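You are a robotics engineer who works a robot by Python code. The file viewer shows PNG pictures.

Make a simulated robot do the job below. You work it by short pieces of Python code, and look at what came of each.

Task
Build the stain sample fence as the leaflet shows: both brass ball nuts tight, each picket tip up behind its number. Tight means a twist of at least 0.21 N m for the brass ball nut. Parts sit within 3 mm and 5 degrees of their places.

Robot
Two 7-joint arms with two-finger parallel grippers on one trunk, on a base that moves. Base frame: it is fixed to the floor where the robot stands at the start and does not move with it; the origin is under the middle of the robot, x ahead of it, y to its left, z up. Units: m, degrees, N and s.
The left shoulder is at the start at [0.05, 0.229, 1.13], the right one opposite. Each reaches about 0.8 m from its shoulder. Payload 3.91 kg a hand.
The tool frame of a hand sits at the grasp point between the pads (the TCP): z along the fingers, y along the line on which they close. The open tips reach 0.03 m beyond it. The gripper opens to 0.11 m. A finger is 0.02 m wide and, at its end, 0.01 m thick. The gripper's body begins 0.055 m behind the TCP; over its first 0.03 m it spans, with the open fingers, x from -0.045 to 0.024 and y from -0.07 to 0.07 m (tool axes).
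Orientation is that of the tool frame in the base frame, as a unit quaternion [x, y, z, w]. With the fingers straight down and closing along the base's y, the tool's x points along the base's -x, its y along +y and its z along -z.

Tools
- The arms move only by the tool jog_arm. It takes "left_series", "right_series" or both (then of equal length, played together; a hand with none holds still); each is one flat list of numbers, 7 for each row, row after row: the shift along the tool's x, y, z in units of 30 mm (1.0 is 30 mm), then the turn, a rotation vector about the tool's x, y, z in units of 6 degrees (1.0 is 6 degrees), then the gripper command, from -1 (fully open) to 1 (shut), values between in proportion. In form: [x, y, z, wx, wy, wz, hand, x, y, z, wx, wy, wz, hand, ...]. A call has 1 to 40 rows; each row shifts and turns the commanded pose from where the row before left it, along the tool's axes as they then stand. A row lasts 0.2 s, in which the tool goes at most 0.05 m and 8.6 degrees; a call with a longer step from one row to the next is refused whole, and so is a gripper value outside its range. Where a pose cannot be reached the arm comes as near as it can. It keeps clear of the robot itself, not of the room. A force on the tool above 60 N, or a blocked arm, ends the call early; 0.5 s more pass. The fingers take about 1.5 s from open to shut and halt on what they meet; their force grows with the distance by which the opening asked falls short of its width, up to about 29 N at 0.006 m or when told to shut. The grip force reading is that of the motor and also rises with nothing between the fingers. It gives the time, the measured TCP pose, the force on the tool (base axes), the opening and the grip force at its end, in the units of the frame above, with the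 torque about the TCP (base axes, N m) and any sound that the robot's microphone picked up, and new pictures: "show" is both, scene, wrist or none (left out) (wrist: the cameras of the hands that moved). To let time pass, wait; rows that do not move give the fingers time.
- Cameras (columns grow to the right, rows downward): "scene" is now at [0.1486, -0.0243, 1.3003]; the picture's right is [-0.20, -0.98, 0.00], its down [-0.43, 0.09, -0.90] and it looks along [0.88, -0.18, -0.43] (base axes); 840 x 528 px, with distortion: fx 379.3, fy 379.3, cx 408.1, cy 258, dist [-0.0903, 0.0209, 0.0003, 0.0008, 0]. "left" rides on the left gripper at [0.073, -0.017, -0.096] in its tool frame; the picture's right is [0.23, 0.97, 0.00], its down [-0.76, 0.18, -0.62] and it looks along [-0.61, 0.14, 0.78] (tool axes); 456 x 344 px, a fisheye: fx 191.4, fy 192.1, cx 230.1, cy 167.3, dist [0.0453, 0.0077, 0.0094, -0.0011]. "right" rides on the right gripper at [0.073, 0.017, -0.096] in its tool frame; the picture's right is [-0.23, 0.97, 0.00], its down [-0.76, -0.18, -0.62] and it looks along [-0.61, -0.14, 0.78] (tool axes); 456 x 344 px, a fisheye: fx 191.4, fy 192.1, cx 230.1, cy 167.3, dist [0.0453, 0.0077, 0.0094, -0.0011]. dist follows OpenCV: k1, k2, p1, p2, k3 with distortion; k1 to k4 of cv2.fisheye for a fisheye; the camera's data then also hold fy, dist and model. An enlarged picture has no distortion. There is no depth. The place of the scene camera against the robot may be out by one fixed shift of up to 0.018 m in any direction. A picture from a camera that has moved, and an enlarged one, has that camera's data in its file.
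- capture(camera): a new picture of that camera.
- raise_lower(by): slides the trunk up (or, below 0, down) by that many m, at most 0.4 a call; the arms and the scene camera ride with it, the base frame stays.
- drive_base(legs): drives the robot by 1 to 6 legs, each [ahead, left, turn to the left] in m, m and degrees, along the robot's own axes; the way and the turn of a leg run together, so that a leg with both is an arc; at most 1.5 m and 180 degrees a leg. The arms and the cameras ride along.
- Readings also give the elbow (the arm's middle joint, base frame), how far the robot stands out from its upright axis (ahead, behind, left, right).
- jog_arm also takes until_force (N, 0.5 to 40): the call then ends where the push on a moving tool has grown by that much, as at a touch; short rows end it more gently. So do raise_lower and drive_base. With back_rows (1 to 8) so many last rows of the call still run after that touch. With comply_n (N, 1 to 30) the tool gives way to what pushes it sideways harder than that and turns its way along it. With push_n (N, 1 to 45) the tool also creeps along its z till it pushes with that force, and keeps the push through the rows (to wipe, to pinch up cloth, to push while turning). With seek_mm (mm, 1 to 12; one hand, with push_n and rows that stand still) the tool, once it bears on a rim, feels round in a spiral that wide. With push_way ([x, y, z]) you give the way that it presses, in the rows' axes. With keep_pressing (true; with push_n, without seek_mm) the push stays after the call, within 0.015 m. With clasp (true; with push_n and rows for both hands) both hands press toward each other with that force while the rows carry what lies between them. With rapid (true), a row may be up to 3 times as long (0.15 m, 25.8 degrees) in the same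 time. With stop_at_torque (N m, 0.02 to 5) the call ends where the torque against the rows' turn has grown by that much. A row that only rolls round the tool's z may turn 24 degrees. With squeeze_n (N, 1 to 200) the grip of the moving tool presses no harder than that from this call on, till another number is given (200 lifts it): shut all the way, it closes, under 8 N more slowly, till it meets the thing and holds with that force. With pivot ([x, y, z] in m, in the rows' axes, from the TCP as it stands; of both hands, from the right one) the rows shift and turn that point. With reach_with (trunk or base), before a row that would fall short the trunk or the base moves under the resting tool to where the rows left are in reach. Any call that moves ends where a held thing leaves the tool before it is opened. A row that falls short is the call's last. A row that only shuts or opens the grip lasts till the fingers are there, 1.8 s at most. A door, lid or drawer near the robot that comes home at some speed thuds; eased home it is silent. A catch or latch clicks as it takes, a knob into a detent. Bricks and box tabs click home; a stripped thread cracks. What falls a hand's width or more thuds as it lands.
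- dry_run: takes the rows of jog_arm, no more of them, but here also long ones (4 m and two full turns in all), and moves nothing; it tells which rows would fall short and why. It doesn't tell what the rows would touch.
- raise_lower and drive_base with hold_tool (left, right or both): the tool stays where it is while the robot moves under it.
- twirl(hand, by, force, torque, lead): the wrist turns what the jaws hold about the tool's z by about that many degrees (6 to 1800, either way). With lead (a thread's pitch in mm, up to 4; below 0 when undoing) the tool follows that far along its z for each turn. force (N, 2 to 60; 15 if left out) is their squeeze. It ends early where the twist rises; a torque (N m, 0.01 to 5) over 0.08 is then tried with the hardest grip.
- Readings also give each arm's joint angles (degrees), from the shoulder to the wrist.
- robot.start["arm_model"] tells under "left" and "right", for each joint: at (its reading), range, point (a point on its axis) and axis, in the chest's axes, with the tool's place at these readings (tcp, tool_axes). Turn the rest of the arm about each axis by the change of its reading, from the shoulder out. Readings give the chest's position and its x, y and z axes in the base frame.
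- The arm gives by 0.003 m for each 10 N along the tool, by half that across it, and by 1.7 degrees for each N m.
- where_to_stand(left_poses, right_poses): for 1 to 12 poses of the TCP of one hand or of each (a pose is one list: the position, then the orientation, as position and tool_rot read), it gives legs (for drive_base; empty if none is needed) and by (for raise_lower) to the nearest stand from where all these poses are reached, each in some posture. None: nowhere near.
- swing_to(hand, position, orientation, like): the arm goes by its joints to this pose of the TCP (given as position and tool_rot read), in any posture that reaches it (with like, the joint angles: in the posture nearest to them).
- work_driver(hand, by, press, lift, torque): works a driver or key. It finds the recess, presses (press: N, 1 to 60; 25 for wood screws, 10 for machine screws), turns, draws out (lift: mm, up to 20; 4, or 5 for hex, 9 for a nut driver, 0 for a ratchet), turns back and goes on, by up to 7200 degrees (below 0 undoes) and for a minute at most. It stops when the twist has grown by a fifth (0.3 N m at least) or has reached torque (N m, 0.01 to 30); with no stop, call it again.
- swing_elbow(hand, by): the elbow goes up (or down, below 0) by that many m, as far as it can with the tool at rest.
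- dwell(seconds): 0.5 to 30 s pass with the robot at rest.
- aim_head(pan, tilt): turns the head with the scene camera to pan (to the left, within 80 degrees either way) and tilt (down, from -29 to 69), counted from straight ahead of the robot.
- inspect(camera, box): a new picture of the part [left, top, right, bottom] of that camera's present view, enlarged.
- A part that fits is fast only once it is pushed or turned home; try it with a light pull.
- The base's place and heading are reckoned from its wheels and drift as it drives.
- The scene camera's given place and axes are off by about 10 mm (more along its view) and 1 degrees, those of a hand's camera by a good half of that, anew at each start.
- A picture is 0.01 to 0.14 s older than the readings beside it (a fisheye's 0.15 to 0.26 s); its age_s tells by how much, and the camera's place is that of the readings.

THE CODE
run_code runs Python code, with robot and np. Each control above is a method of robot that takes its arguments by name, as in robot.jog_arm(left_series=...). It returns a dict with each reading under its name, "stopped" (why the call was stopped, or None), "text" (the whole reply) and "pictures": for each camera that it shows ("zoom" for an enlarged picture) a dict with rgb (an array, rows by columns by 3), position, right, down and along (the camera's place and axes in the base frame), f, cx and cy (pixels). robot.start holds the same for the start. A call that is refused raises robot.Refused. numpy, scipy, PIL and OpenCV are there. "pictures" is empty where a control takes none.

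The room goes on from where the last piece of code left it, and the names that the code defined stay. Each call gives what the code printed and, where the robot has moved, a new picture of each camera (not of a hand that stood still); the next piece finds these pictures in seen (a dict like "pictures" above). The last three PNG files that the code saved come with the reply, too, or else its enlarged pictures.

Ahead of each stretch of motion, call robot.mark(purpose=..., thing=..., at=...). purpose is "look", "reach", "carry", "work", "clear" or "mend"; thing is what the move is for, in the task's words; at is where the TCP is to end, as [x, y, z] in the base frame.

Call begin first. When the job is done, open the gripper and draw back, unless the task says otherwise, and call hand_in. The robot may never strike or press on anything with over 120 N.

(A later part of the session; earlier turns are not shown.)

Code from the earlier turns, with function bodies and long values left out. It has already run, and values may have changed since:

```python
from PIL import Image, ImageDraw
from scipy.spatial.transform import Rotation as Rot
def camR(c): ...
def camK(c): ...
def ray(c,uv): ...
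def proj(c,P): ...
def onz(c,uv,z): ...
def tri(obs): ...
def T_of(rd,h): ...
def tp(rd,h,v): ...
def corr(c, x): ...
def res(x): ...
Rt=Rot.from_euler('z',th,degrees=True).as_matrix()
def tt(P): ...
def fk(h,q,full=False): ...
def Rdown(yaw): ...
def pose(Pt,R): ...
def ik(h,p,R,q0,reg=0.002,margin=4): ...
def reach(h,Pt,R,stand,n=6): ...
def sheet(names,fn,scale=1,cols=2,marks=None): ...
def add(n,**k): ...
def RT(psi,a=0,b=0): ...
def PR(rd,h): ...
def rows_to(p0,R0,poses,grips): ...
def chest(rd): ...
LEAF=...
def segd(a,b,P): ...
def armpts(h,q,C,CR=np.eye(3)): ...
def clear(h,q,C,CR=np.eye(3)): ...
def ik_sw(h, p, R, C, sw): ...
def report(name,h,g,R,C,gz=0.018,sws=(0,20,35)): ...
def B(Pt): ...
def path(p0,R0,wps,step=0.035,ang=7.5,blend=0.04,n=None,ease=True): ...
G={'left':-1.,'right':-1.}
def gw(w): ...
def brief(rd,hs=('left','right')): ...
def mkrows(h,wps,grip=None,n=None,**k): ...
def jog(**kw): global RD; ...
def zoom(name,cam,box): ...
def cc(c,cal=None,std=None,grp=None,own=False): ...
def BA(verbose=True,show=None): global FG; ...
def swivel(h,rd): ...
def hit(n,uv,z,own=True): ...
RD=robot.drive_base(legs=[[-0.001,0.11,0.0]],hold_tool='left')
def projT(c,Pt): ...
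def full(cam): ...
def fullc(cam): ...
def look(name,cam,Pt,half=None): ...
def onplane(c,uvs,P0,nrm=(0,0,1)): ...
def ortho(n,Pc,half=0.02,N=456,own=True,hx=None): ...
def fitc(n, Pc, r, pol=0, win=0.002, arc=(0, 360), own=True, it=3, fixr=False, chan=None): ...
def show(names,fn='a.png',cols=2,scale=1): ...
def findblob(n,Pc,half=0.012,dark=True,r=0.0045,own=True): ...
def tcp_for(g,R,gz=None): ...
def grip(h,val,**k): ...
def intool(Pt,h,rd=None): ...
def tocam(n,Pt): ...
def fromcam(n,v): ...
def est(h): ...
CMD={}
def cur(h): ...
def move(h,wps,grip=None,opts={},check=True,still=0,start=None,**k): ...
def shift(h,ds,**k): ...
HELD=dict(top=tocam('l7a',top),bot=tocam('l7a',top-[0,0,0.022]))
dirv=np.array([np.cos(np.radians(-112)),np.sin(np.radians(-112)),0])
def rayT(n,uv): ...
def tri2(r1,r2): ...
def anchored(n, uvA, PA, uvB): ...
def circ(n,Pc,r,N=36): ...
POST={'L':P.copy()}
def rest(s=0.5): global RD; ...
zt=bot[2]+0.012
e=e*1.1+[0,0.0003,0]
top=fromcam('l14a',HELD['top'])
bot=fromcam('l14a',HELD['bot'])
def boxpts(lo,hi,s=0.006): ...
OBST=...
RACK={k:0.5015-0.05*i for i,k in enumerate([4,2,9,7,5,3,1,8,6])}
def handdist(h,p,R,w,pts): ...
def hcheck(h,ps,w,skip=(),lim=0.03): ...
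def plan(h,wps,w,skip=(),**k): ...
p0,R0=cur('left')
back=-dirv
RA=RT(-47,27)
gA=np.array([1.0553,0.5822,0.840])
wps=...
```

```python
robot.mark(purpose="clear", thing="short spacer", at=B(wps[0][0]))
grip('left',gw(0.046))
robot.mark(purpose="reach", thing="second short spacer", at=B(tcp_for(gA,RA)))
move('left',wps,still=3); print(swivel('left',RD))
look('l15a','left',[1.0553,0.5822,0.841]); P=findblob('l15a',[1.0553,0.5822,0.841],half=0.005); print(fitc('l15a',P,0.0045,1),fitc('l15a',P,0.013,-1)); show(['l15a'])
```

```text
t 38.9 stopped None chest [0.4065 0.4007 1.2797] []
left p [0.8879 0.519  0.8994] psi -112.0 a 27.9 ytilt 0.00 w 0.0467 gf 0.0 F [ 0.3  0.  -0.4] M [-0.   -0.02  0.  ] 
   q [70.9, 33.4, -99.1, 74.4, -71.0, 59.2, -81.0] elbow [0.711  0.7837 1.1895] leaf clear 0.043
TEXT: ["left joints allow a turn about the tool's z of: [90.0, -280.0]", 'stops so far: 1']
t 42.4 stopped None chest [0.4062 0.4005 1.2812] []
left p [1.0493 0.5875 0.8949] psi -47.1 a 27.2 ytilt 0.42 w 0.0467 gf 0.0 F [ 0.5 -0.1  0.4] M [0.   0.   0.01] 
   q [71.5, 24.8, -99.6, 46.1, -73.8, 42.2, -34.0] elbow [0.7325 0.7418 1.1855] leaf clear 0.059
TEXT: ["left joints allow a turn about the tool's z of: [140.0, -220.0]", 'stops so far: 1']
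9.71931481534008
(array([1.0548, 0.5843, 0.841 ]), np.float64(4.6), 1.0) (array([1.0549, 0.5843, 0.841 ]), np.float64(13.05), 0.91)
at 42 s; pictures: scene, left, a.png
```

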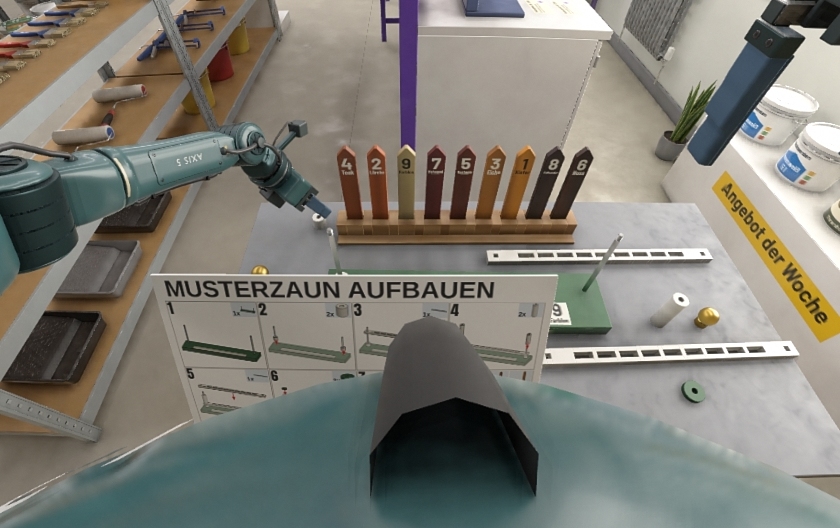

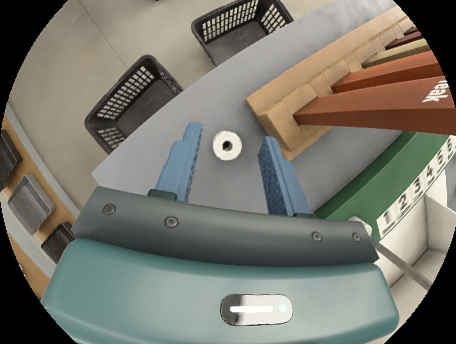

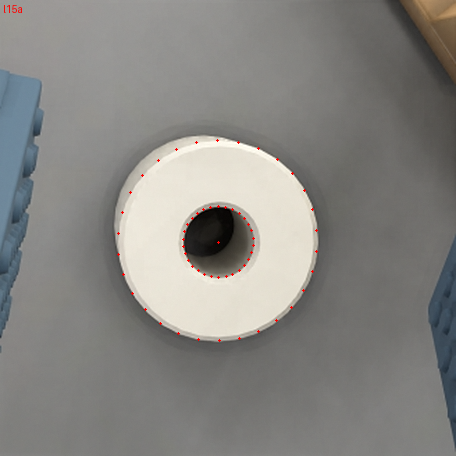

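```python
P=np.array([1.0549,0.5843,0.841]); d=P-fromcam('l15a',HELD['top']); print(d)
shift('left',[[d[0],d[1],d[2]*0.4],d],step=0.012,opts=dict(until_force=6))
grip('left',1)
look('l16a','left',fromcam(fullc('left'),HELD['top'])); top=fromcam('l16a',HELD['top']); print(top)
circ('l16a',top-[0,0,0.0007],0.0045); circ('l16a',top-[0,0,0.0213],0.0045); circ('l16a',top,0.0123); show(['l16a'],scale=1.5)
```

```text
[-0.0002 -0.0002 -0.0381]
t 44.4 stopped None chest [0.4062 0.4005 1.2812] []
left p [1.051  0.5875 0.8576] psi -47.1 a 27.2 ytilt 0.57 w 0.0467 gf 0.1 F [-0.1 -0.2 -0.5] M [ 0.01 -0.02  0.  ] 
   q [66.5, 19.7, -96.5, 35.2, -71.0, 41.7, -42.3] elbow [0.7296 0.7119 1.1581] leaf clear 0.028
TEXT: ["left joints allow a turn about the tool's z of: [130.0, -220.0]", 'stops so far: 1']
t 45.2 stopped None chest [0.4062 0.4005 1.2812] []
left p [1.0506 0.5879 0.8573] psi -47.0 a 27.3 ytilt -0.06 w 0.0241 gf 29.9 F [-0.7 -0.5  0.6] M [-0.01 -0.01  0.03] 
   q [66.6, 20.2, -97.0, 36.4, -71.7, 40.8, -41.3] elbow [0.7284 0.7166 1.1601] leaf clear 0.029
TEXT: ["left joints allow a turn about the tool's z of: [130.0, -220.0]", 'stops so far: 1']
[1.0568 0.5838 0.8401]
at 45 s; pictures: scene, left, a.png
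```

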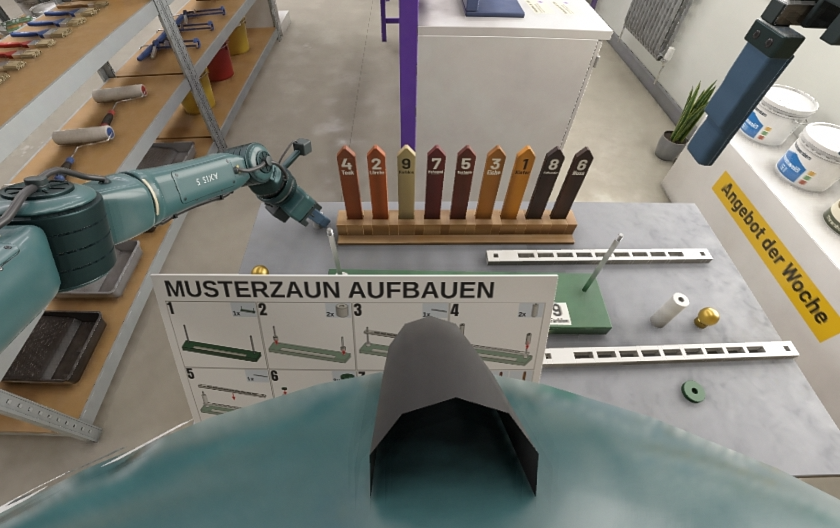

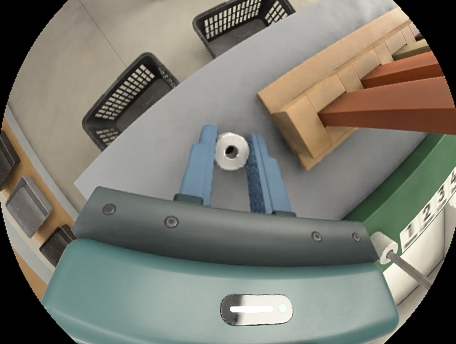

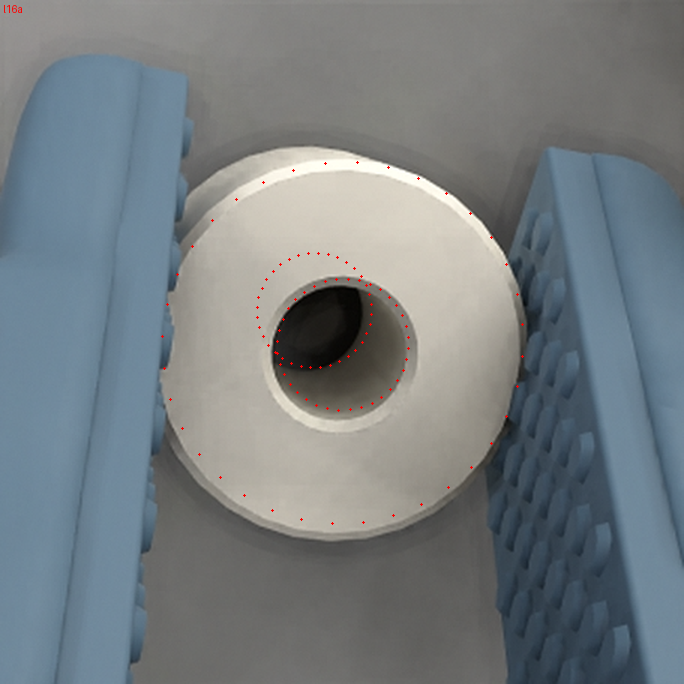

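```python
top=hit('l16a',(341/1.5,353/1.5),0.841); print('bot ray at 25mm',hit('l16a',(305/1.5,313/1.5),0.816)-top)
HELD=dict(top=tocam('l16a',top),bot=tocam('l16a',top-[0,0,0.025]))
aA=27.3; R2=RT(-85,aA); postR=np.array([0.876,0.092,0.992]); dirv=np.array([np.cos(np.radians(-85)),np.sin(np.radians(-85)),0])
p0,R0=cur('left')
robot.mark(purpose="carry", thing="second short spacer", at=B(tcp_for(postR+[0,0,-0.1],R2)))
wps=[(p0+[-0.005,0.008,0.08],R0),([0.96,0.60,1.07],RT(-65,aA)),([0.91,0.52,1.09],RT(-78,aA))]
plan('left',wps,0.024); move('left',wps,blend=0.06)
RD=robot.drive_base(legs=[[0.0,-0.11,0.1]]); STAND=6; CMD.clear(); brief(RD)
wps=[(tcp_for(postR-0.10*dirv+[0,0,0.06],R2),R2),(tcp_for(postR-0.024*dirv+[0,0,0.037],R2),R2)]
plan('left',wps,0.024); C=chest(RD)[0]
report('pR','left',postR+[0,0,0.03],R2,C,sws=(5,15,25));report('pR','left',postR+[0,0,-0.1],R2,C,sws=(5,15,25))
```

```text
bot ray at 25mm [-0.      0.0002 -0.025 ]
12 rows {'rack': (20, 'fing', 0)}
t 48.1 stopped None chest [0.4065 0.4006 1.2796] []
left p [0.9094 0.5202 1.0895] psi -78.2 a 27.3 ytilt 0.07 w 0.0241 gf 29.9 F [ 0.7  0.6 -0.3] M [0.01 0.01 0.  ] 
   q [95.0, 43.9, -100.6, 96.5, -73.6, 58.3, -30.4] elbow [0.6912 0.8298 1.297 ] leaf clear 0.131
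TEXT: ["left joints allow a turn about the tool's z of: [140.0, -230.0]", 'stops so far: 1']
t 49.5 stopped None chest [0.4056 0.2861 1.2786] []
left p [0.909  0.4079 1.0894] psi -77.9 a 27.3 ytilt -0.01 w 0.0241 gf 29.1 F [ 0.7  0.7 -0.2] M [ 0.01 -0.03  0.  ] 
   q [95.0, 43.8, -100.6, 96.5, -73.6, 58.3, -30.3] elbow [0.6926 0.7187 1.2983] leaf clear 0.129
right p [0.7308 0.027  1.2704] psi 179.9 a 0.4 ytilt 0.31 w 0.1099 gf 0.0 F [-0.8 -0.4  0.1] M [0.03 0.04 0.  ] 
   q [-12.7, 127.8, 36.5, 121.7, -48.8, 85.6, -133.3] elbow [ 0.5172 -0.1792  1.4691] leaf clear 0.303
TEXT: ['stops so far: 1']
10 rows {'postR': (30, 'fing', 9)}
pR left L=0.532  | 5: m17 c119 j7=-14 | 15: m16 c122 j7=-16 | 25: m14 c122 j7=-19
pR left L=0.564  | 5: m12 c31 j7=-24 | 15: m10 c39 j7=-25 | 25: m8 c45 j7=-28
at 50 s; pictures: scene, right, left
```

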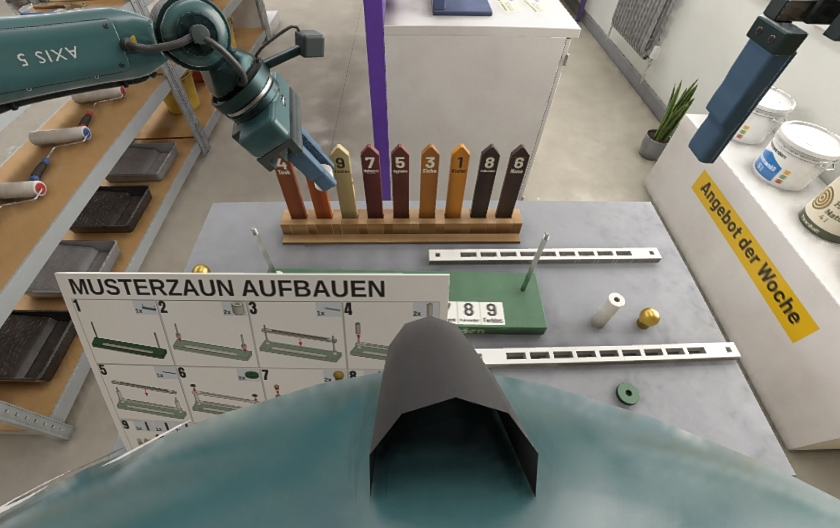

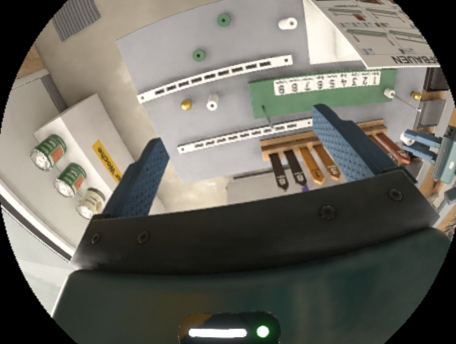

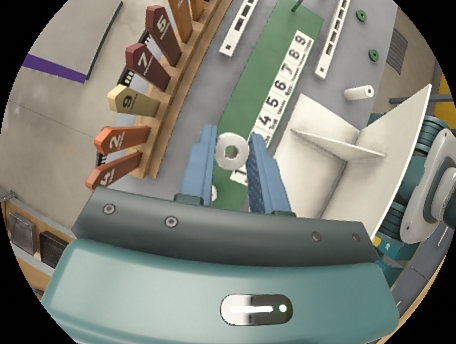

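```python
move('left',wps,still=3)
look('l17a','left',postR); look('s17a','scene',postR+[0,0,0.015])
top=fromcam('l17a',HELD['top']); bot=fromcam('l17a',HELD['bot']); print(top,bot)
P=findblob('l17a',postR,half=0.006,dark=False,r=0.003); pf=fitc('l17a',P,0.003,-1,win=0.0008); print(pf); circ('l17a',top,0.0052)
show(['l17a']); show(['s17a'],'b.png')
```

```text
t 52.2 stopped None chest [0.4048 0.2868 1.277 ] []
left p [0.8724 0.1235 1.0455] psi -84.8 a 27.5 ytilt -0.03 w 0.0241 gf 29.4 F [-0.4 -1.  -0.1] M [0.02 0.01 0.01] 
   q [89.4, -1.3, -101.4, 72.9, -81.0, 52.0, -13.4] elbow [0.7647 0.491  1.2703] leaf clear 0.109
TEXT: ["left joints allow a turn about the tool's z of: [150.0, -230.0]", 'stops so far: 1']
[0.8753 0.1178 1.0278] [0.8754 0.1177 1.0028]
(array([0.8766, 0.0914, 0.992 ]), np.float64(2.95), 1.0)
at 52 s; pictures: scene, left, a.png, b.png
```

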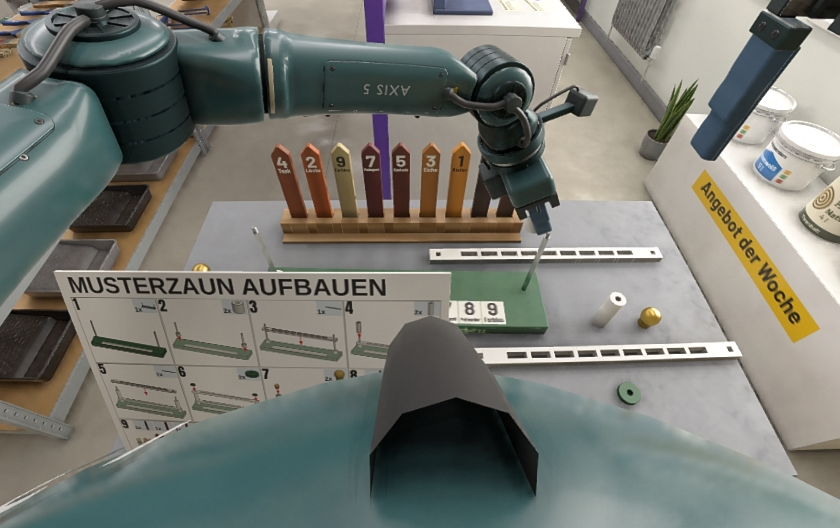

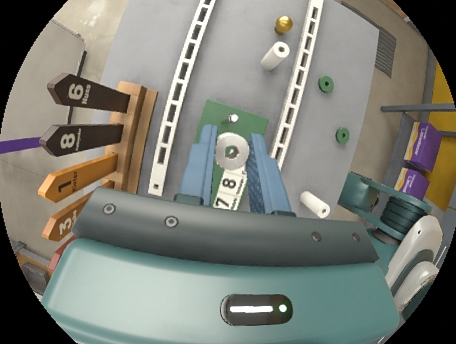

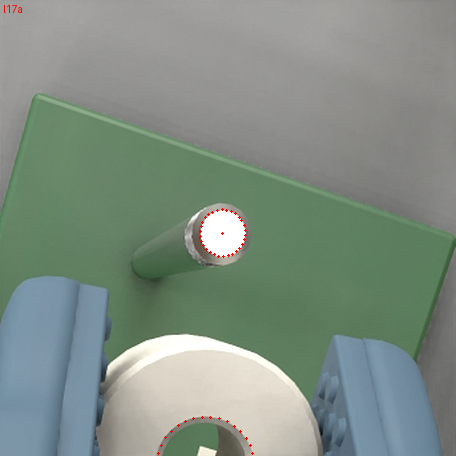

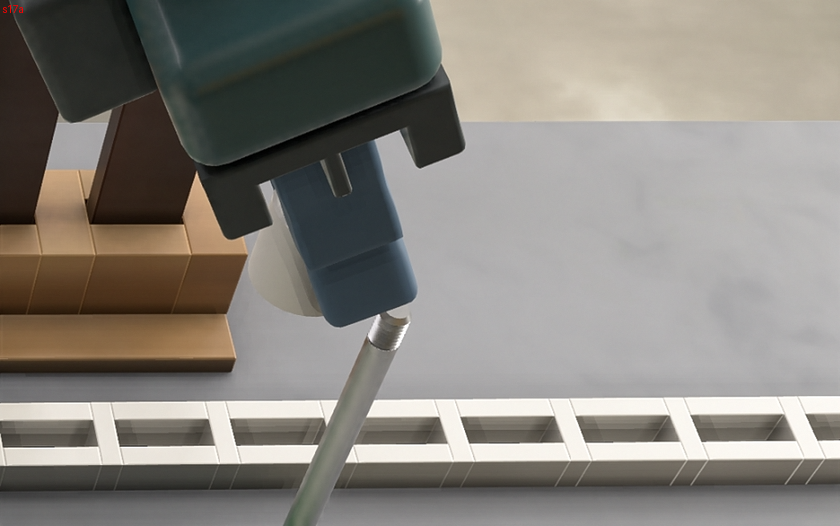

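```python
POST['R']=pf[0].copy(); d=pf[0]-bot+[0,0,0.005]; print(d)
shift('left',d,step=0.012,still=3)
look('l18a','left',fromcam(fullc('left'),HELD['top']),half=20); top=fromcam('l18a',HELD['top']); bot=fromcam('l18a',HELD['bot']); print(bot)
circ('l18a',bot-[0,0,0.005],0.003); circ('l18a',bot+[0,0,0.0007],0.0045,18); show(['l18a'],scale=1.5)
```

```text
[ 0.0012 -0.0263 -0.0058]
t 53.7 stopped None chest [0.4049 0.2868 1.277 ] []
left p [0.8744 0.0982 1.0393] psi -84.8 a 27.5 ytilt -0.03 w 0.0241 gf 29.2 F [ 0.4  0.5 -0.6] M [-0.02 -0.01  0.  ] 
   q [88.0, -6.5, -101.1, 66.4, -80.7, 52.5, -14.7] elbow [0.7602 0.4611 1.2639] leaf clear 0.123
TEXT: ["left joints allow a turn about the tool's z of: [150.0, -220.0]", 'stops so far: 1']
[0.8769 0.092  0.9978]
at 54 s; pictures: scene, left, a.png
```

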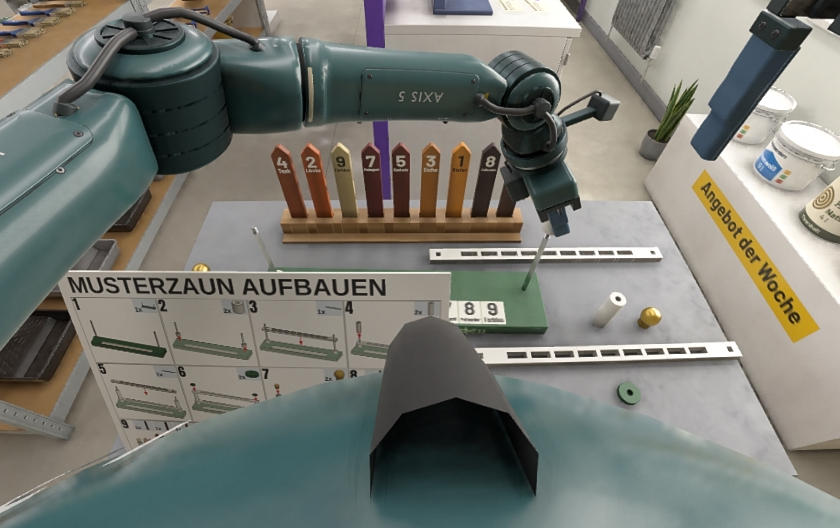

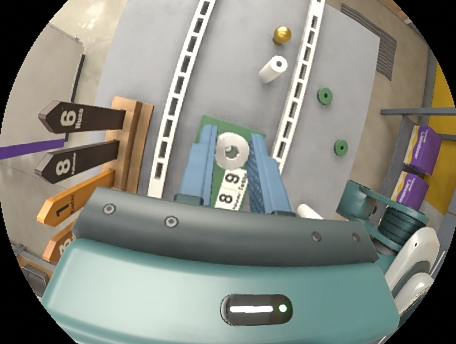

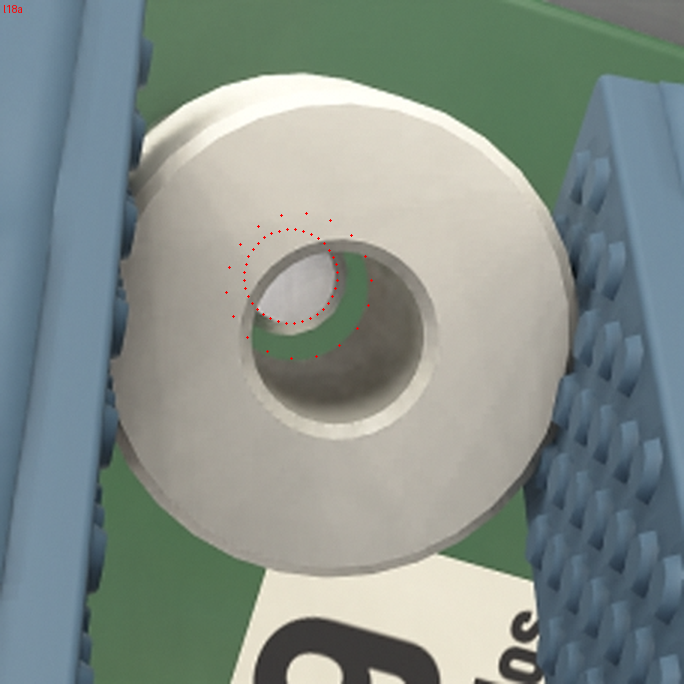

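```python
rd=shift('left',[[0,0,-0.032]],step=0.006,opts=dict(until_force=7),ease=False)
if not rd['stopped']:
    rd=shift('left',[[0,0,-0.068]],step=0.015,opts=dict(until_force=8),still=1)
print(fromcam(fullc('left'),HELD['bot']),swivel('left',RD))
```

```text
t 55.5 stopped None chest [0.4047 0.2868 1.277 ] []
left p [0.8741 0.0986 1.0075] psi -84.8 a 27.5 ytilt -0.03 w 0.0241 gf 28.9 F [-0.2 -2.   0.2] M [-0.05  0.03 -0.02] 
   q [84.6, -7.1, -102.7, 64.5, -82.0, 50.1, -16.1] elbow [0.7577 0.4554 1.2439] leaf clear 0.099
TEXT: ["left joints allow a turn about the tool's z of: [150.0, -220.0]", 'stops so far: 1']
t 58.6 stopped None chest [0.4049 0.2866 1.277 ] []
left p [0.8734 0.0991 0.9379] psi -84.8 a 27.7 ytilt -0.16 w 0.0241 gf 28.7 F [ 1.2 -3.2  1. ] M [-0.05  0.01  0.  ] 
   q [76.9, -9.3, -105.9, 58.1, -84.6, 45.1, -20.0] elbow [0.7492 0.4481 1.2048] leaf clear 0.051
TEXT: ["left joints allow a turn about the tool's z of: [150.0, -220.0]", 'stops so far: 1']
[0.8759 0.0916 0.8984] 5.839294358222425
at 59 s; pictures: scene, left
```

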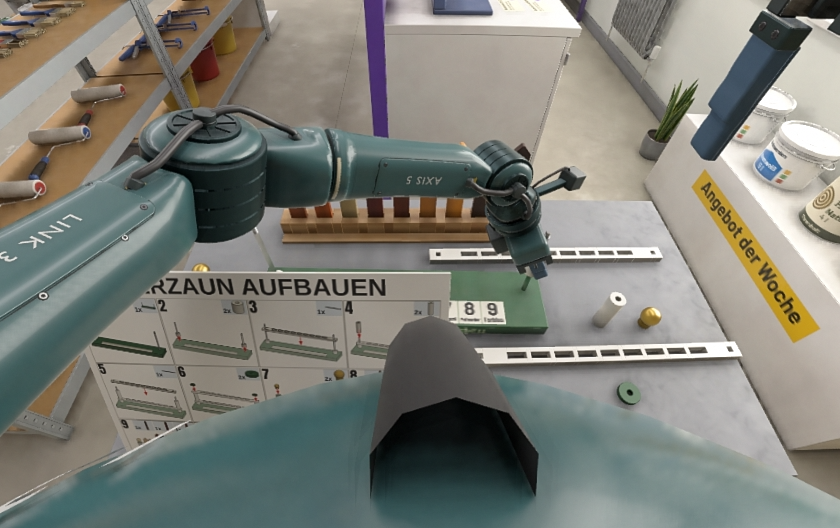

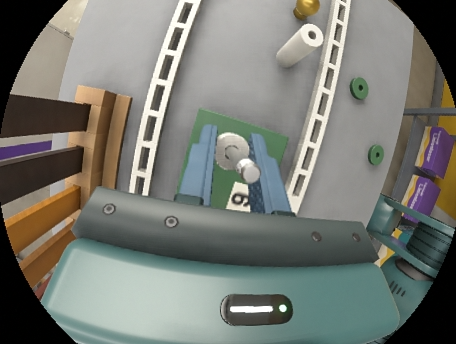

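```python
shift('left',[[0.0003,-0.0008,-0.025]],step=0.015,opts=dict(until_force=8))
robot.mark(purpose="clear", thing="second short spacer", at=B([0.90,0.63,1.09]))
grip('left',gw(0.046))
def move2(L,Rr,gl=None,gr=None,still=0,opts={},**k):
    s={h:cur(h) for h in('left','right')}; W={'left':L,'right':Rr}
    n=max(len(path(*s[h],W[h],**k)) for h in s); ps={h:path(*s[h],W[h],n=n,**k) for h in s}; kw={}
    for h,g in(('left',gl),('right',gr)):
        ps[h]+=[ps[h][-1]]*still; g=G[h] if g is None else g; kw[h+'_series']=rows_to(*s[h],ps[h],[g]*len(ps[h])); print(h,n,hcheck(h,ps[h],(1-g)*0.055))
    print('hands apart',min(np.linalg.norm((a[0]-u*a[1][:,2])-(b[0]-v*b[1][:,2])) for a,b in zip(ps['left'],ps['right']) for u in(0,.1,.2) for v in(0,.1,.2)))
    d=robot.dry_run(**kw)
    if 'every row is in reach' not in d['text']: print('DRY:',d['text']); raise RuntimeError('not in reach')
    rd=jog(**kw,**opts)
    for h in s: CMD[h]=None if rd['stopped'] else ps[h][-1]
    return rd
p0,R0=cur('left')
robot.mark(purpose="reach", thing="lower rail", at=B([0.763,-0.034,0.851]))
move2([(p0+[0,0.03,0.035],R0),(p0+[0,0.09,0.13],R0),([0.90,0.63,1.09],RT(-100,35))],[([0.74,-0.02,1.22],RT(150,0)),([0.763,-0.034,0.95],RT(90,0))],gr=gw(0.05),still=3)
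```

```text
t 60.1 stopped None chest [0.4049 0.2868 1.277 ] []
left p [0.8741 0.0974 0.9135] psi -84.8 a 27.4 ytilt -0.11 w 0.0241 gf 28.4 F [-0.6 -1.  -0.6] M [0.01 0.02 0.03] 
   q [73.6, -10.9, -106.5, 53.7, -84.7, 44.1, -23.0] elbow [0.7412 0.4385 1.1871] leaf clear 0.033
TEXT: ["left joints allow a turn about the tool's z of: [140.0, -200.0]", 'stops so far: 1']
t 60.6 stopped None chest [0.4049 0.2868 1.277 ] []
left p [0.8739 0.0984 0.9147] psi -84.8 a 27.4 ytilt -0.11 w 0.0457 gf 0.0 F [ 0.4 -0.5 -0.2] M [-0.05 -0.03  0.02] 
   q [73.7, -10.8, -106.4, 53.8, -84.7, 44.2, -22.9] elbow [0.7412 0.4385 1.1871] leaf clear 0.034
TEXT: ["left joints allow a turn about the tool's z of: [140.0, -200.0]", 'stops so far: 1']
left 19 {'postR': (17, 'body', 0)}
right 19 {}
hands apart 0.27536430497310216
t 65.1 stopped None chest [0.4054 0.2879 1.2791] []
left p [0.9007 0.6308 1.0905] psi -100.1 a 34.9 ytilt -0.01 w 0.0457 gf 0.1 F [ 0.5 -0.1  0.3] M [ 0.01 -0.01  0.  ] 
   q [86.2, 61.0, -90.5, 72.4, -55.6, 85.8, -91.3] elbow [0.6246 0.7782 1.2678] leaf clear 0.135
right p [ 0.7638 -0.0329  0.9487] psi 90.1 a 0.3 ytilt 0.13 w 0.0503 gf 0.0 F [-0.6  0.2 -0.2] M [ 0.02 -0.    0.03] 
   q [-56.8, 133.1, 13.8, 117.5, -90.3, 36.1, -34.8] elbow [ 0.6441 -0.166   1.3771] leaf clear 0.234
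TEXT: ["left joints allow a turn about the tool's z of: [80.0, -280.0]", "right joints allow a turn about the tool's z of: [210.0, -130.0]", 'stops so far: 1']
at 65 s; pictures: scene, right, left
```

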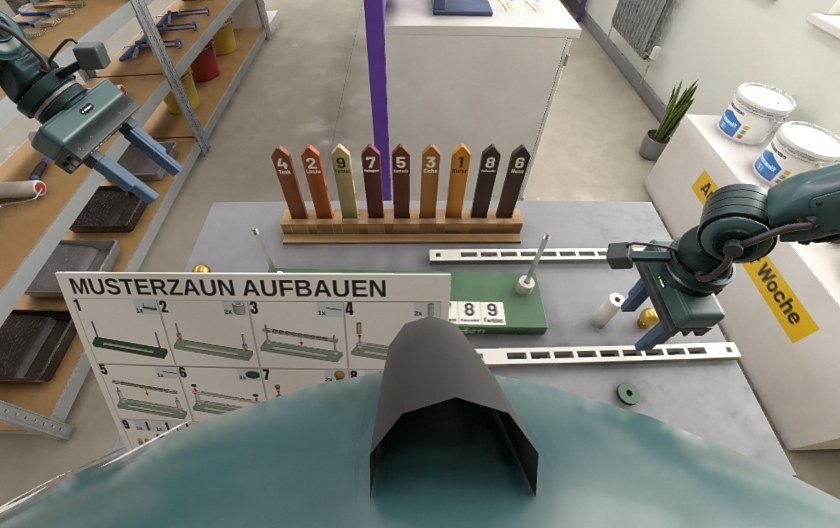

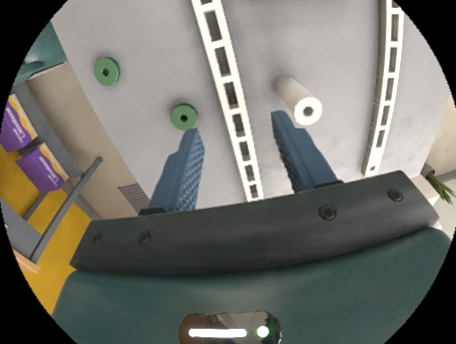

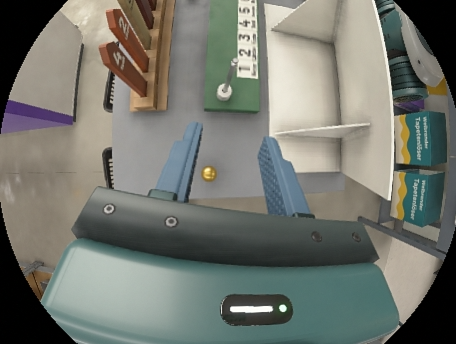

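```python
p0,R0=cur('right'); Rr=RT(90,0)
for wps in ([([0.763,-0.034,0.851],Rr),([0.763,-0.034,1.05],Rr),([0.882,0.30,1.04],Rr),([0.882,0.30,0.90],Rr)],
            [([0.67,0.17,0.90],RT(90,32)),([0.7,0.12,1.1],RT(90,32)),([0.886,0.49,1.08],RT(75,32)),([0.886,0.49,0.95],RT(75,32))]):
    print(robot.dry_run(right_series=rows_to(p0,R0,wps,[0]*4))['text'])
print(swivel('right',RD))
zoom('r19a','right',[175,0,295,100]); zoom('r19b','right',[185,90,305,205]); zoom('s19a','scene',[560,310,760,400]); zoom('s19b','scene',[440,310,640,400])
show(['r19a','r19b']); show(['s19a','s19b'],'b.png',cols=1)
```

```text
right hand would fall short: row 1, 3, 4 (row 1: joint 1, 2 at its end (1 is at the shoulder); short by 0.04 m and 0.0 degrees; another posture of the arm reaches the last pose; with reach_with the robot looks for a place from which the rows are in reach)
right hand would fall short: row 1, 2, 3, 4 (row 1: joint 1, 2 at its end (1 is at the shoulder); short by 0.089 m and 12.0 degrees; another posture of the arm reaches the last pose; with reach_with the robot looks for a place from which the rows are in reach)
50.03495378821784
at 65 s; pictures: scene, a.png, b.png
```

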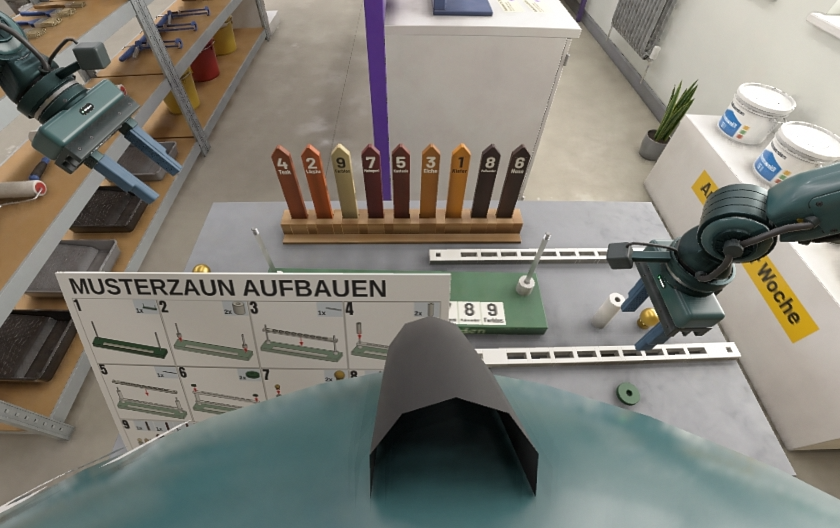

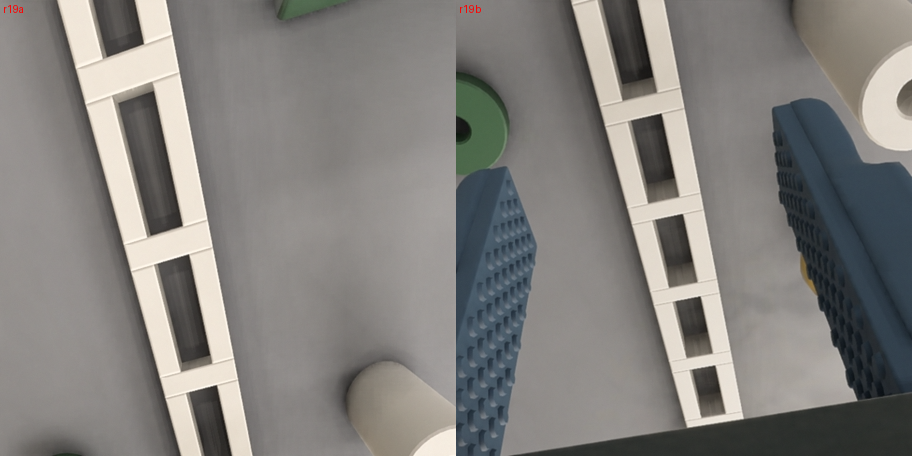

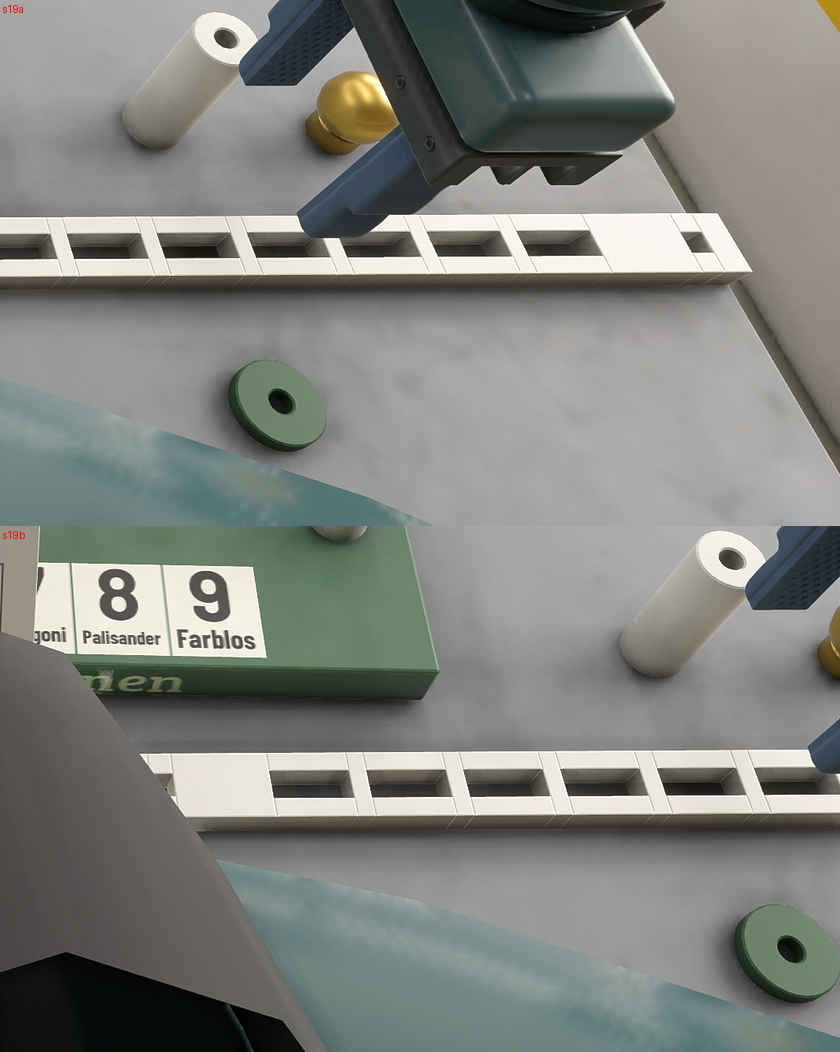

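```python
C,CR=chest(RD); q0=np.array(RD['right_joint angles'])
for tgt in ([0.763,-0.034,0.99],):
  for sw in (-10,10):
    q1,m=ik_sw('right',tgt,Rr,C,sw); print(q1.round(0),m)
    for s in np.linspace(0,1,7):
        t,RR,P=armpts('right',q0+(q1-q0)*s,C,CR); print(round(s,2),t,'tip',(t+0.03*RR[:,2]),'elbow',P[3])
print('buckets',hit(fullc('scene'),(790,160),0.85),hit(fullc('scene'),(690,115),0.75),hit(fullc('scene'),(650,190),0.0))
```

```text
[  32.   70.  -44.  121. -110.   90.  -47.] 23.23335422510877
0.0 [ 0.7634 -0.0323  0.9481] tip [ 0.7635 -0.0325  0.9181] elbow [ 0.6454 -0.1647  1.3807]
0.17 [ 0.7592 -0.108   0.9822] tip [ 0.7603 -0.1112  0.9524] elbow [ 0.5816 -0.2021  1.3906]
0.33 [ 0.7398 -0.1491  0.9963] tip [ 0.7408 -0.1532  0.9666] elbow [ 0.5241 -0.2296  1.3715]
0.5 [ 0.7239 -0.1553  0.9925] tip [ 0.7242 -0.1586  0.9627] elbow [ 0.4851 -0.2462  1.3296]
0.67 [ 0.7226 -0.1321  0.9822] tip [ 0.7224 -0.1337  0.9522] elbow [ 0.4728 -0.2513  1.2757]
0.83 [ 0.7373 -0.0885  0.9784] tip [ 0.7369 -0.0887  0.9484] elbow [ 0.4895 -0.2448  1.223 ]
1.0 [ 0.7624 -0.0346  0.99  ] tip [ 0.7624 -0.0346  0.96  ] elbow [ 0.5315 -0.227   1.1845]
[  88.   74. -108.  121. -101.   73.  -42.] 23.22774150595069
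0.0 [ 0.7634 -0.0323  0.9481] tip [ 0.7635 -0.0325  0.9181] elbow [ 0.6454 -0.1647  1.3807]
0.17 [ 0.7523 -0.1415  0.9963] tip [ 0.754  -0.1455  0.9666] elbow [ 0.5622 -0.2018  1.41  ]
0.33 [ 0.7172 -0.1865  1.005 ] tip [ 0.7189 -0.1902  0.9753] elbow [ 0.4894 -0.2292  1.3904]
0.5 [ 0.6991 -0.1721  0.9845] tip [ 0.7004 -0.1727  0.9545] elbow [ 0.4518 -0.2459  1.3397]
0.67 [ 0.7091 -0.1212  0.9653] tip [ 0.7099 -0.1185  0.9355] elbow [ 0.4587 -0.2518  1.286 ]
0.83 [ 0.7345 -0.0655  0.9667] tip [ 0.7345 -0.0621  0.9369] elbow [ 0.5013 -0.2476  1.2569]
1.0 [ 0.7624 -0.0346  0.99  ] tip [ 0.7624 -0.0346  0.96  ] elbow [ 0.5565 -0.2346  1.2692]
buckets [ 1.2489 -0.6706  0.85  ] [ 1.6059 -0.6388  0.75  ] [ 2.0716 -1.0823  0.    ]
at 65 s; pictures: none, as the robot has not moved
```

```python
tgt=[0.763,-0.034,0.975]; q1,m=ik_sw('right',tgt,Rr,C,8); print(q1)
RD=robot.swing_to(hand='right',position=B(tgt),orientation=[float(v) for v in Rot.from_matrix(Rt@Rr).as_quat()],like=[float(v) for v in q1]); CMD['right']=None; brief(RD,['right']); rest()
p0,R0=cur('right')
for wps in ([([0.763,-0.034,0.851],Rr),([0.763,-0.034,1.05],Rr),([0.882,0.30,1.04],Rr),([0.882,0.30,0.90],Rr)],
            [([0.67,0.17,0.90],RT(90,32)),([0.7,0.12,1.1],RT(90,32)),([0.886,0.49,1.08],RT(75,32)),([0.886,0.49,0.95],RT(75,32))]):
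    print(robot.dry_run(right_series=rows_to(p0,R0,wps,[0]*4))['text'])
zoom('r20a','right',[165,0,275,110]); zoom('r20b','right',[185,90,305,205])
def grid(im,Pc,half,hx=None,stepmm=10):
    hx=hx or half; M,N=im.shape[:2]; I=Image.fromarray(im); d=ImageDraw.Draw(I); s=stepmm/1000
    for y in np.arange(np.ceil((Pc[1]-half)/s)*s,Pc[1]+half,s):
        u=(Pc[1]+half-y)/(2*half)*(N-1); d.line([u,0,u,6],fill=(255,0,0)); d.text((u+1,6),'%d'%round(y*1000),fill=(255,0,0))
    for x in np.arange(np.ceil((Pc[0]-hx)/s)*s,Pc[0]+hx,s):
        v=(Pc[0]+hx-x)/(2*hx)*(M-1); d.line([0,v,6,v],fill=(255,0,0)); d.text((8,v-5),'%d'%round(x*1000),fill=(255,0,0))
    return np.array(I)
def og(n,Pc,half,hx=None,N=456,own=True,stepmm=10): return grid(ortho(n,Pc,half,N,own,hx),Pc,half,hx,stepmm)
show([og('r20a',[0.763,0.04,0.829],0.08,0.025,N=960),og('r20b',[0.763,-0.12,0.829],0.08,0.025,N=960),og('r20b',[0.763,-0.21,0.829],0.08,0.025,N=960),og('s19a',[0.763,-0.21,0.829],0.08,0.025,N=960)],cols=1)
```

```text
[  76.6121   74.0877  -97.876   119.7079 -103.8824   73.9883  -42.1517]
t 69.8 stopped None chest [0.4052 0.2876 1.2801] []
right p [ 0.764  -0.0332  0.9761] psi 90.1 a 0.1 ytilt 0.06 w 0.0503 gf 0.0 F [-0.2 -0.5  0.3] M [-0.02  0.04  0.  ] 
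   q [72.3, 73.9, -93.0, 119.6, -104.5, 75.1, -42.6] elbow [ 0.5539 -0.2324  1.2481] leaf clear 0.236
TEXT: ['stops so far: 1']
every row is in reach
every row is in reach
at 70 s; pictures: scene, right, a.png
```

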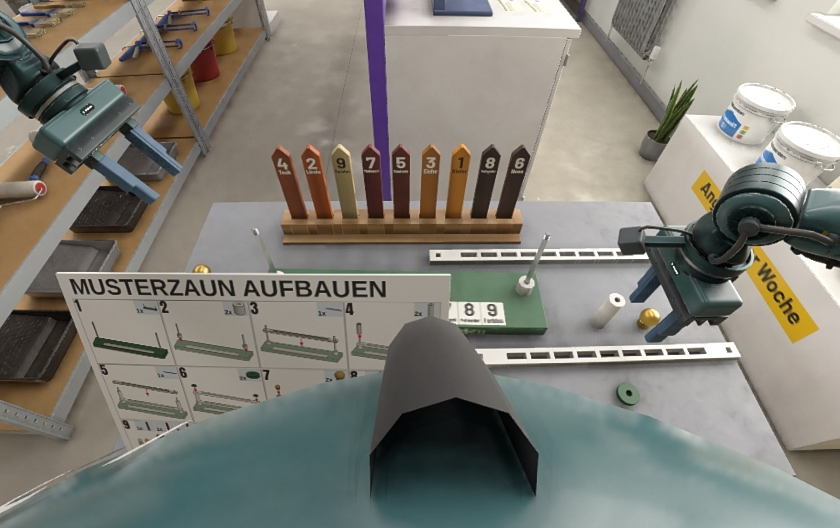

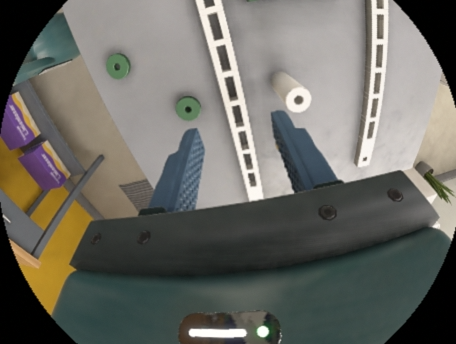

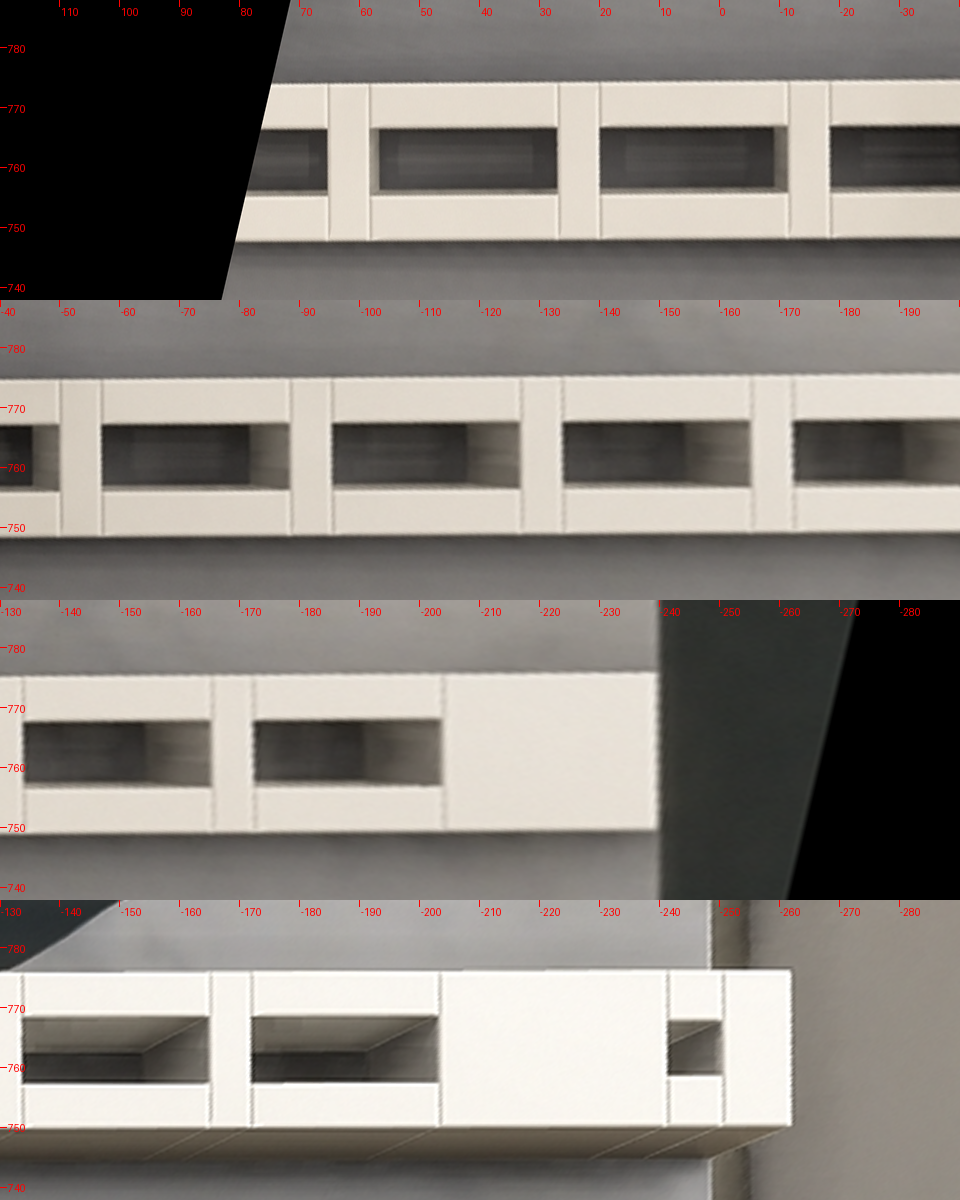

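```python
OBST['loB']=boxpts([0.814,-0.054,0.88],[0.840,-0.028,0.893]); OBST['loA']=boxpts([0.655,0.173,0.82],[0.681,0.199,0.893]); OBST['nutR']=boxpts([0.806,-0.134,0.85],[0.835,-0.105,0.86])
Rr=RT(90.3,0); wps=[([0.7618,-0.0343,0.885],Rr)]
print(hcheck('right',[(np.array([0.7618,-0.0343,0.852]),Rr)],0.044))
move('right',wps,grip=gw(0.044))
move('right',[([0.7618,-0.0343,0.852],Rr)],step=0.012,opts=dict(until_force=6),still=2)
zoom('r21a','right',[165,60,305,200]); 
show(['r21a',og('r21a',[0.762,-0.034,0.831],0.04)])
```

```text
{'loB': (13, 'fing', 0)}
t 71.8 stopped None chest [0.4051 0.2876 1.2799] []
right p [ 0.7613 -0.0333  0.8847] psi 90.2 a 0.1 ytilt 0.06 w 0.0445 gf 0.0 F [ 0.9 -0.4  0. ] M [-0.03  0.01  0.  ] 
   q [64.3, 67.9, -99.8, 110.7, -112.9, 62.8, -41.0] elbow [ 0.5735 -0.2194  1.2152] leaf clear 0.237
TEXT: ["right joints allow a turn about the tool's z of: [210.0, -130.0]", 'stops so far: 1']
t 73.8 stopped None chest [0.4051 0.2877 1.2799] []
right p [ 0.7613 -0.0343  0.8504] psi 90.2 a 0.1 ytilt 0.06 w 0.0445 gf 0.0 F [ 0.   0.7 -0.7] M [-0.03  0.02 -0.01] 
   q [60.8, 64.8, -100.7, 106.0, -115.1, 58.9, -40.8] elbow [ 0.5822 -0.2143  1.2052] leaf clear 0.238
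TEXT: ["right joints allow a turn about the tool's z of: [220.0, -130.0]", 'stops so far: 1']
at 74 s; pictures: scene, right, a.png
```

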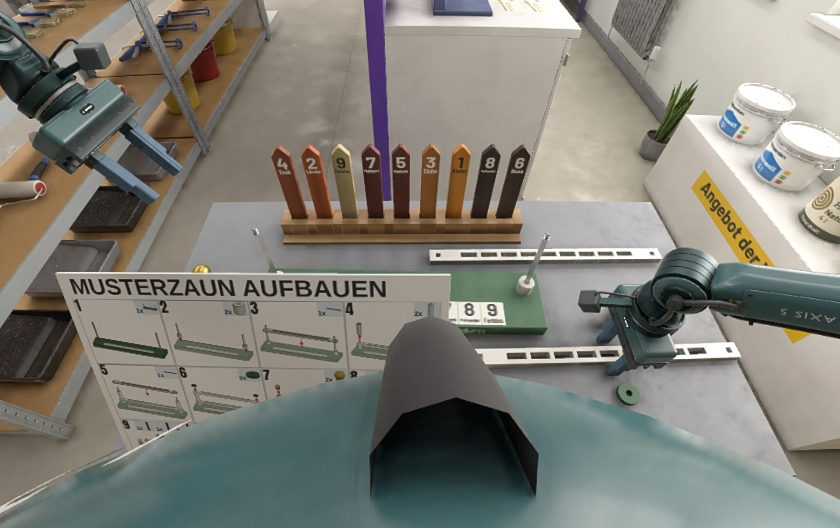

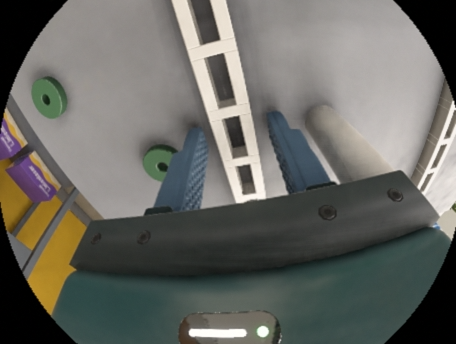

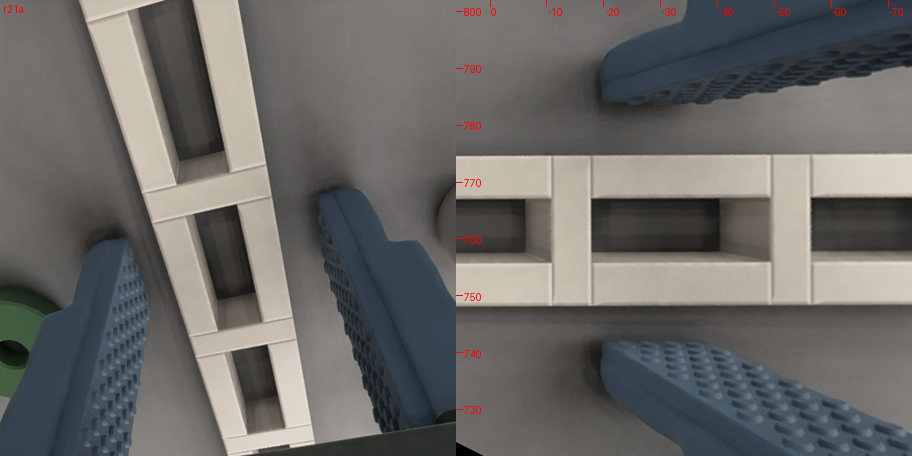

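```python
grip('right',1)
zoom('r22a','right',[165,0,305,140]); zoom('s22a','scene',[620,310,760,400]); RDg=RD
mid=(POST['L']+POST['R'])/2; fd=POST['L']-POST['R']; psiF=np.degrees(np.arctan2(fd[1],fd[0])); print(mid,psiF,np.linalg.norm(fd))
RF=RT(psiF-0.1,0)
wps=[([0.765,-0.034,1.0],Rr),([0.84,0.06,1.06],RT(89.5,0)),([mid[0],mid[1]-0.03,1.05],RF),([mid[0],mid[1],1.036],RF)]
ps=plan('right',wps,0.026,blend=0.05)
def railcheck(ps):
    out={}
    for n,pts in OBST.items():
        out[n]=round(1000*min(np.linalg.norm(np.maximum(np.abs((pts-p)@R-[0,0,0.026])-[0.227,0.013,0.006],0),axis=1).min() for p,R in ps))
    return {k:v for k,v in out.items() if v<50}
print(railcheck(ps))
robot.mark(purpose="carry", thing="lower rail", at=B([mid[0],mid[1],0.902]))
move('right',wps,blend=0.05,step=0.03,still=3)
look('s23L','scene',POST['L']+[0,0,0.008]); look('s23R','scene',POST['R']+[0,0,0.008]); look('l23','left',POST['L']+[0,0,0.01])
show(['s23L','s23R'],cols=1); show(['l23'],'b.png',scale=1.5)
```

```text
t 74.5 stopped None chest [0.4051 0.2877 1.2799] []
right p [ 0.7612 -0.0342  0.8505] psi 90.2 a 0.1 ytilt 0.06 w 0.0251 gf 28.0 F [-0.5  0.2  0.1] M [-0.05  0.01  0.01] 
   q [60.8, 64.8, -100.7, 106.0, -115.1, 58.9, -40.8] elbow [ 0.5822 -0.2143  1.2052] leaf clear 0.238
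TEXT: ["right joints allow a turn about the tool's z of: [220.0, -130.0]", 'stops so far: 1']
[0.8814 0.302  0.9913] 88.70158048313077 0.42129608792238343
17 rows {'loB': (21, 'fing', 1)}
{'postL': 12, 'postR': 12, 'base': 30, 'loB': 38, 'nutR': 30}
t 79.2 stopped None chest [0.4042 0.2871 1.2774] []
right p [0.8813 0.3028 1.0344] psi 88.4 a 0.3 ytilt 0.13 w 0.0251 gf 29.1 F [-0.1  0.8 -0.8] M [ 0.02 -0.   -0.01] 
   q [82.3, 9.2, -89.1, 79.7, -97.7, 88.4, -18.1] elbow [0.7609 0.0267 1.2395] leaf clear 0.093
TEXT: ["right joints allow a turn about the tool's z of: [190.0, -150.0]", 'stops so far: 1']
at 79 s; pictures: scene, right, a.png, b.png
```

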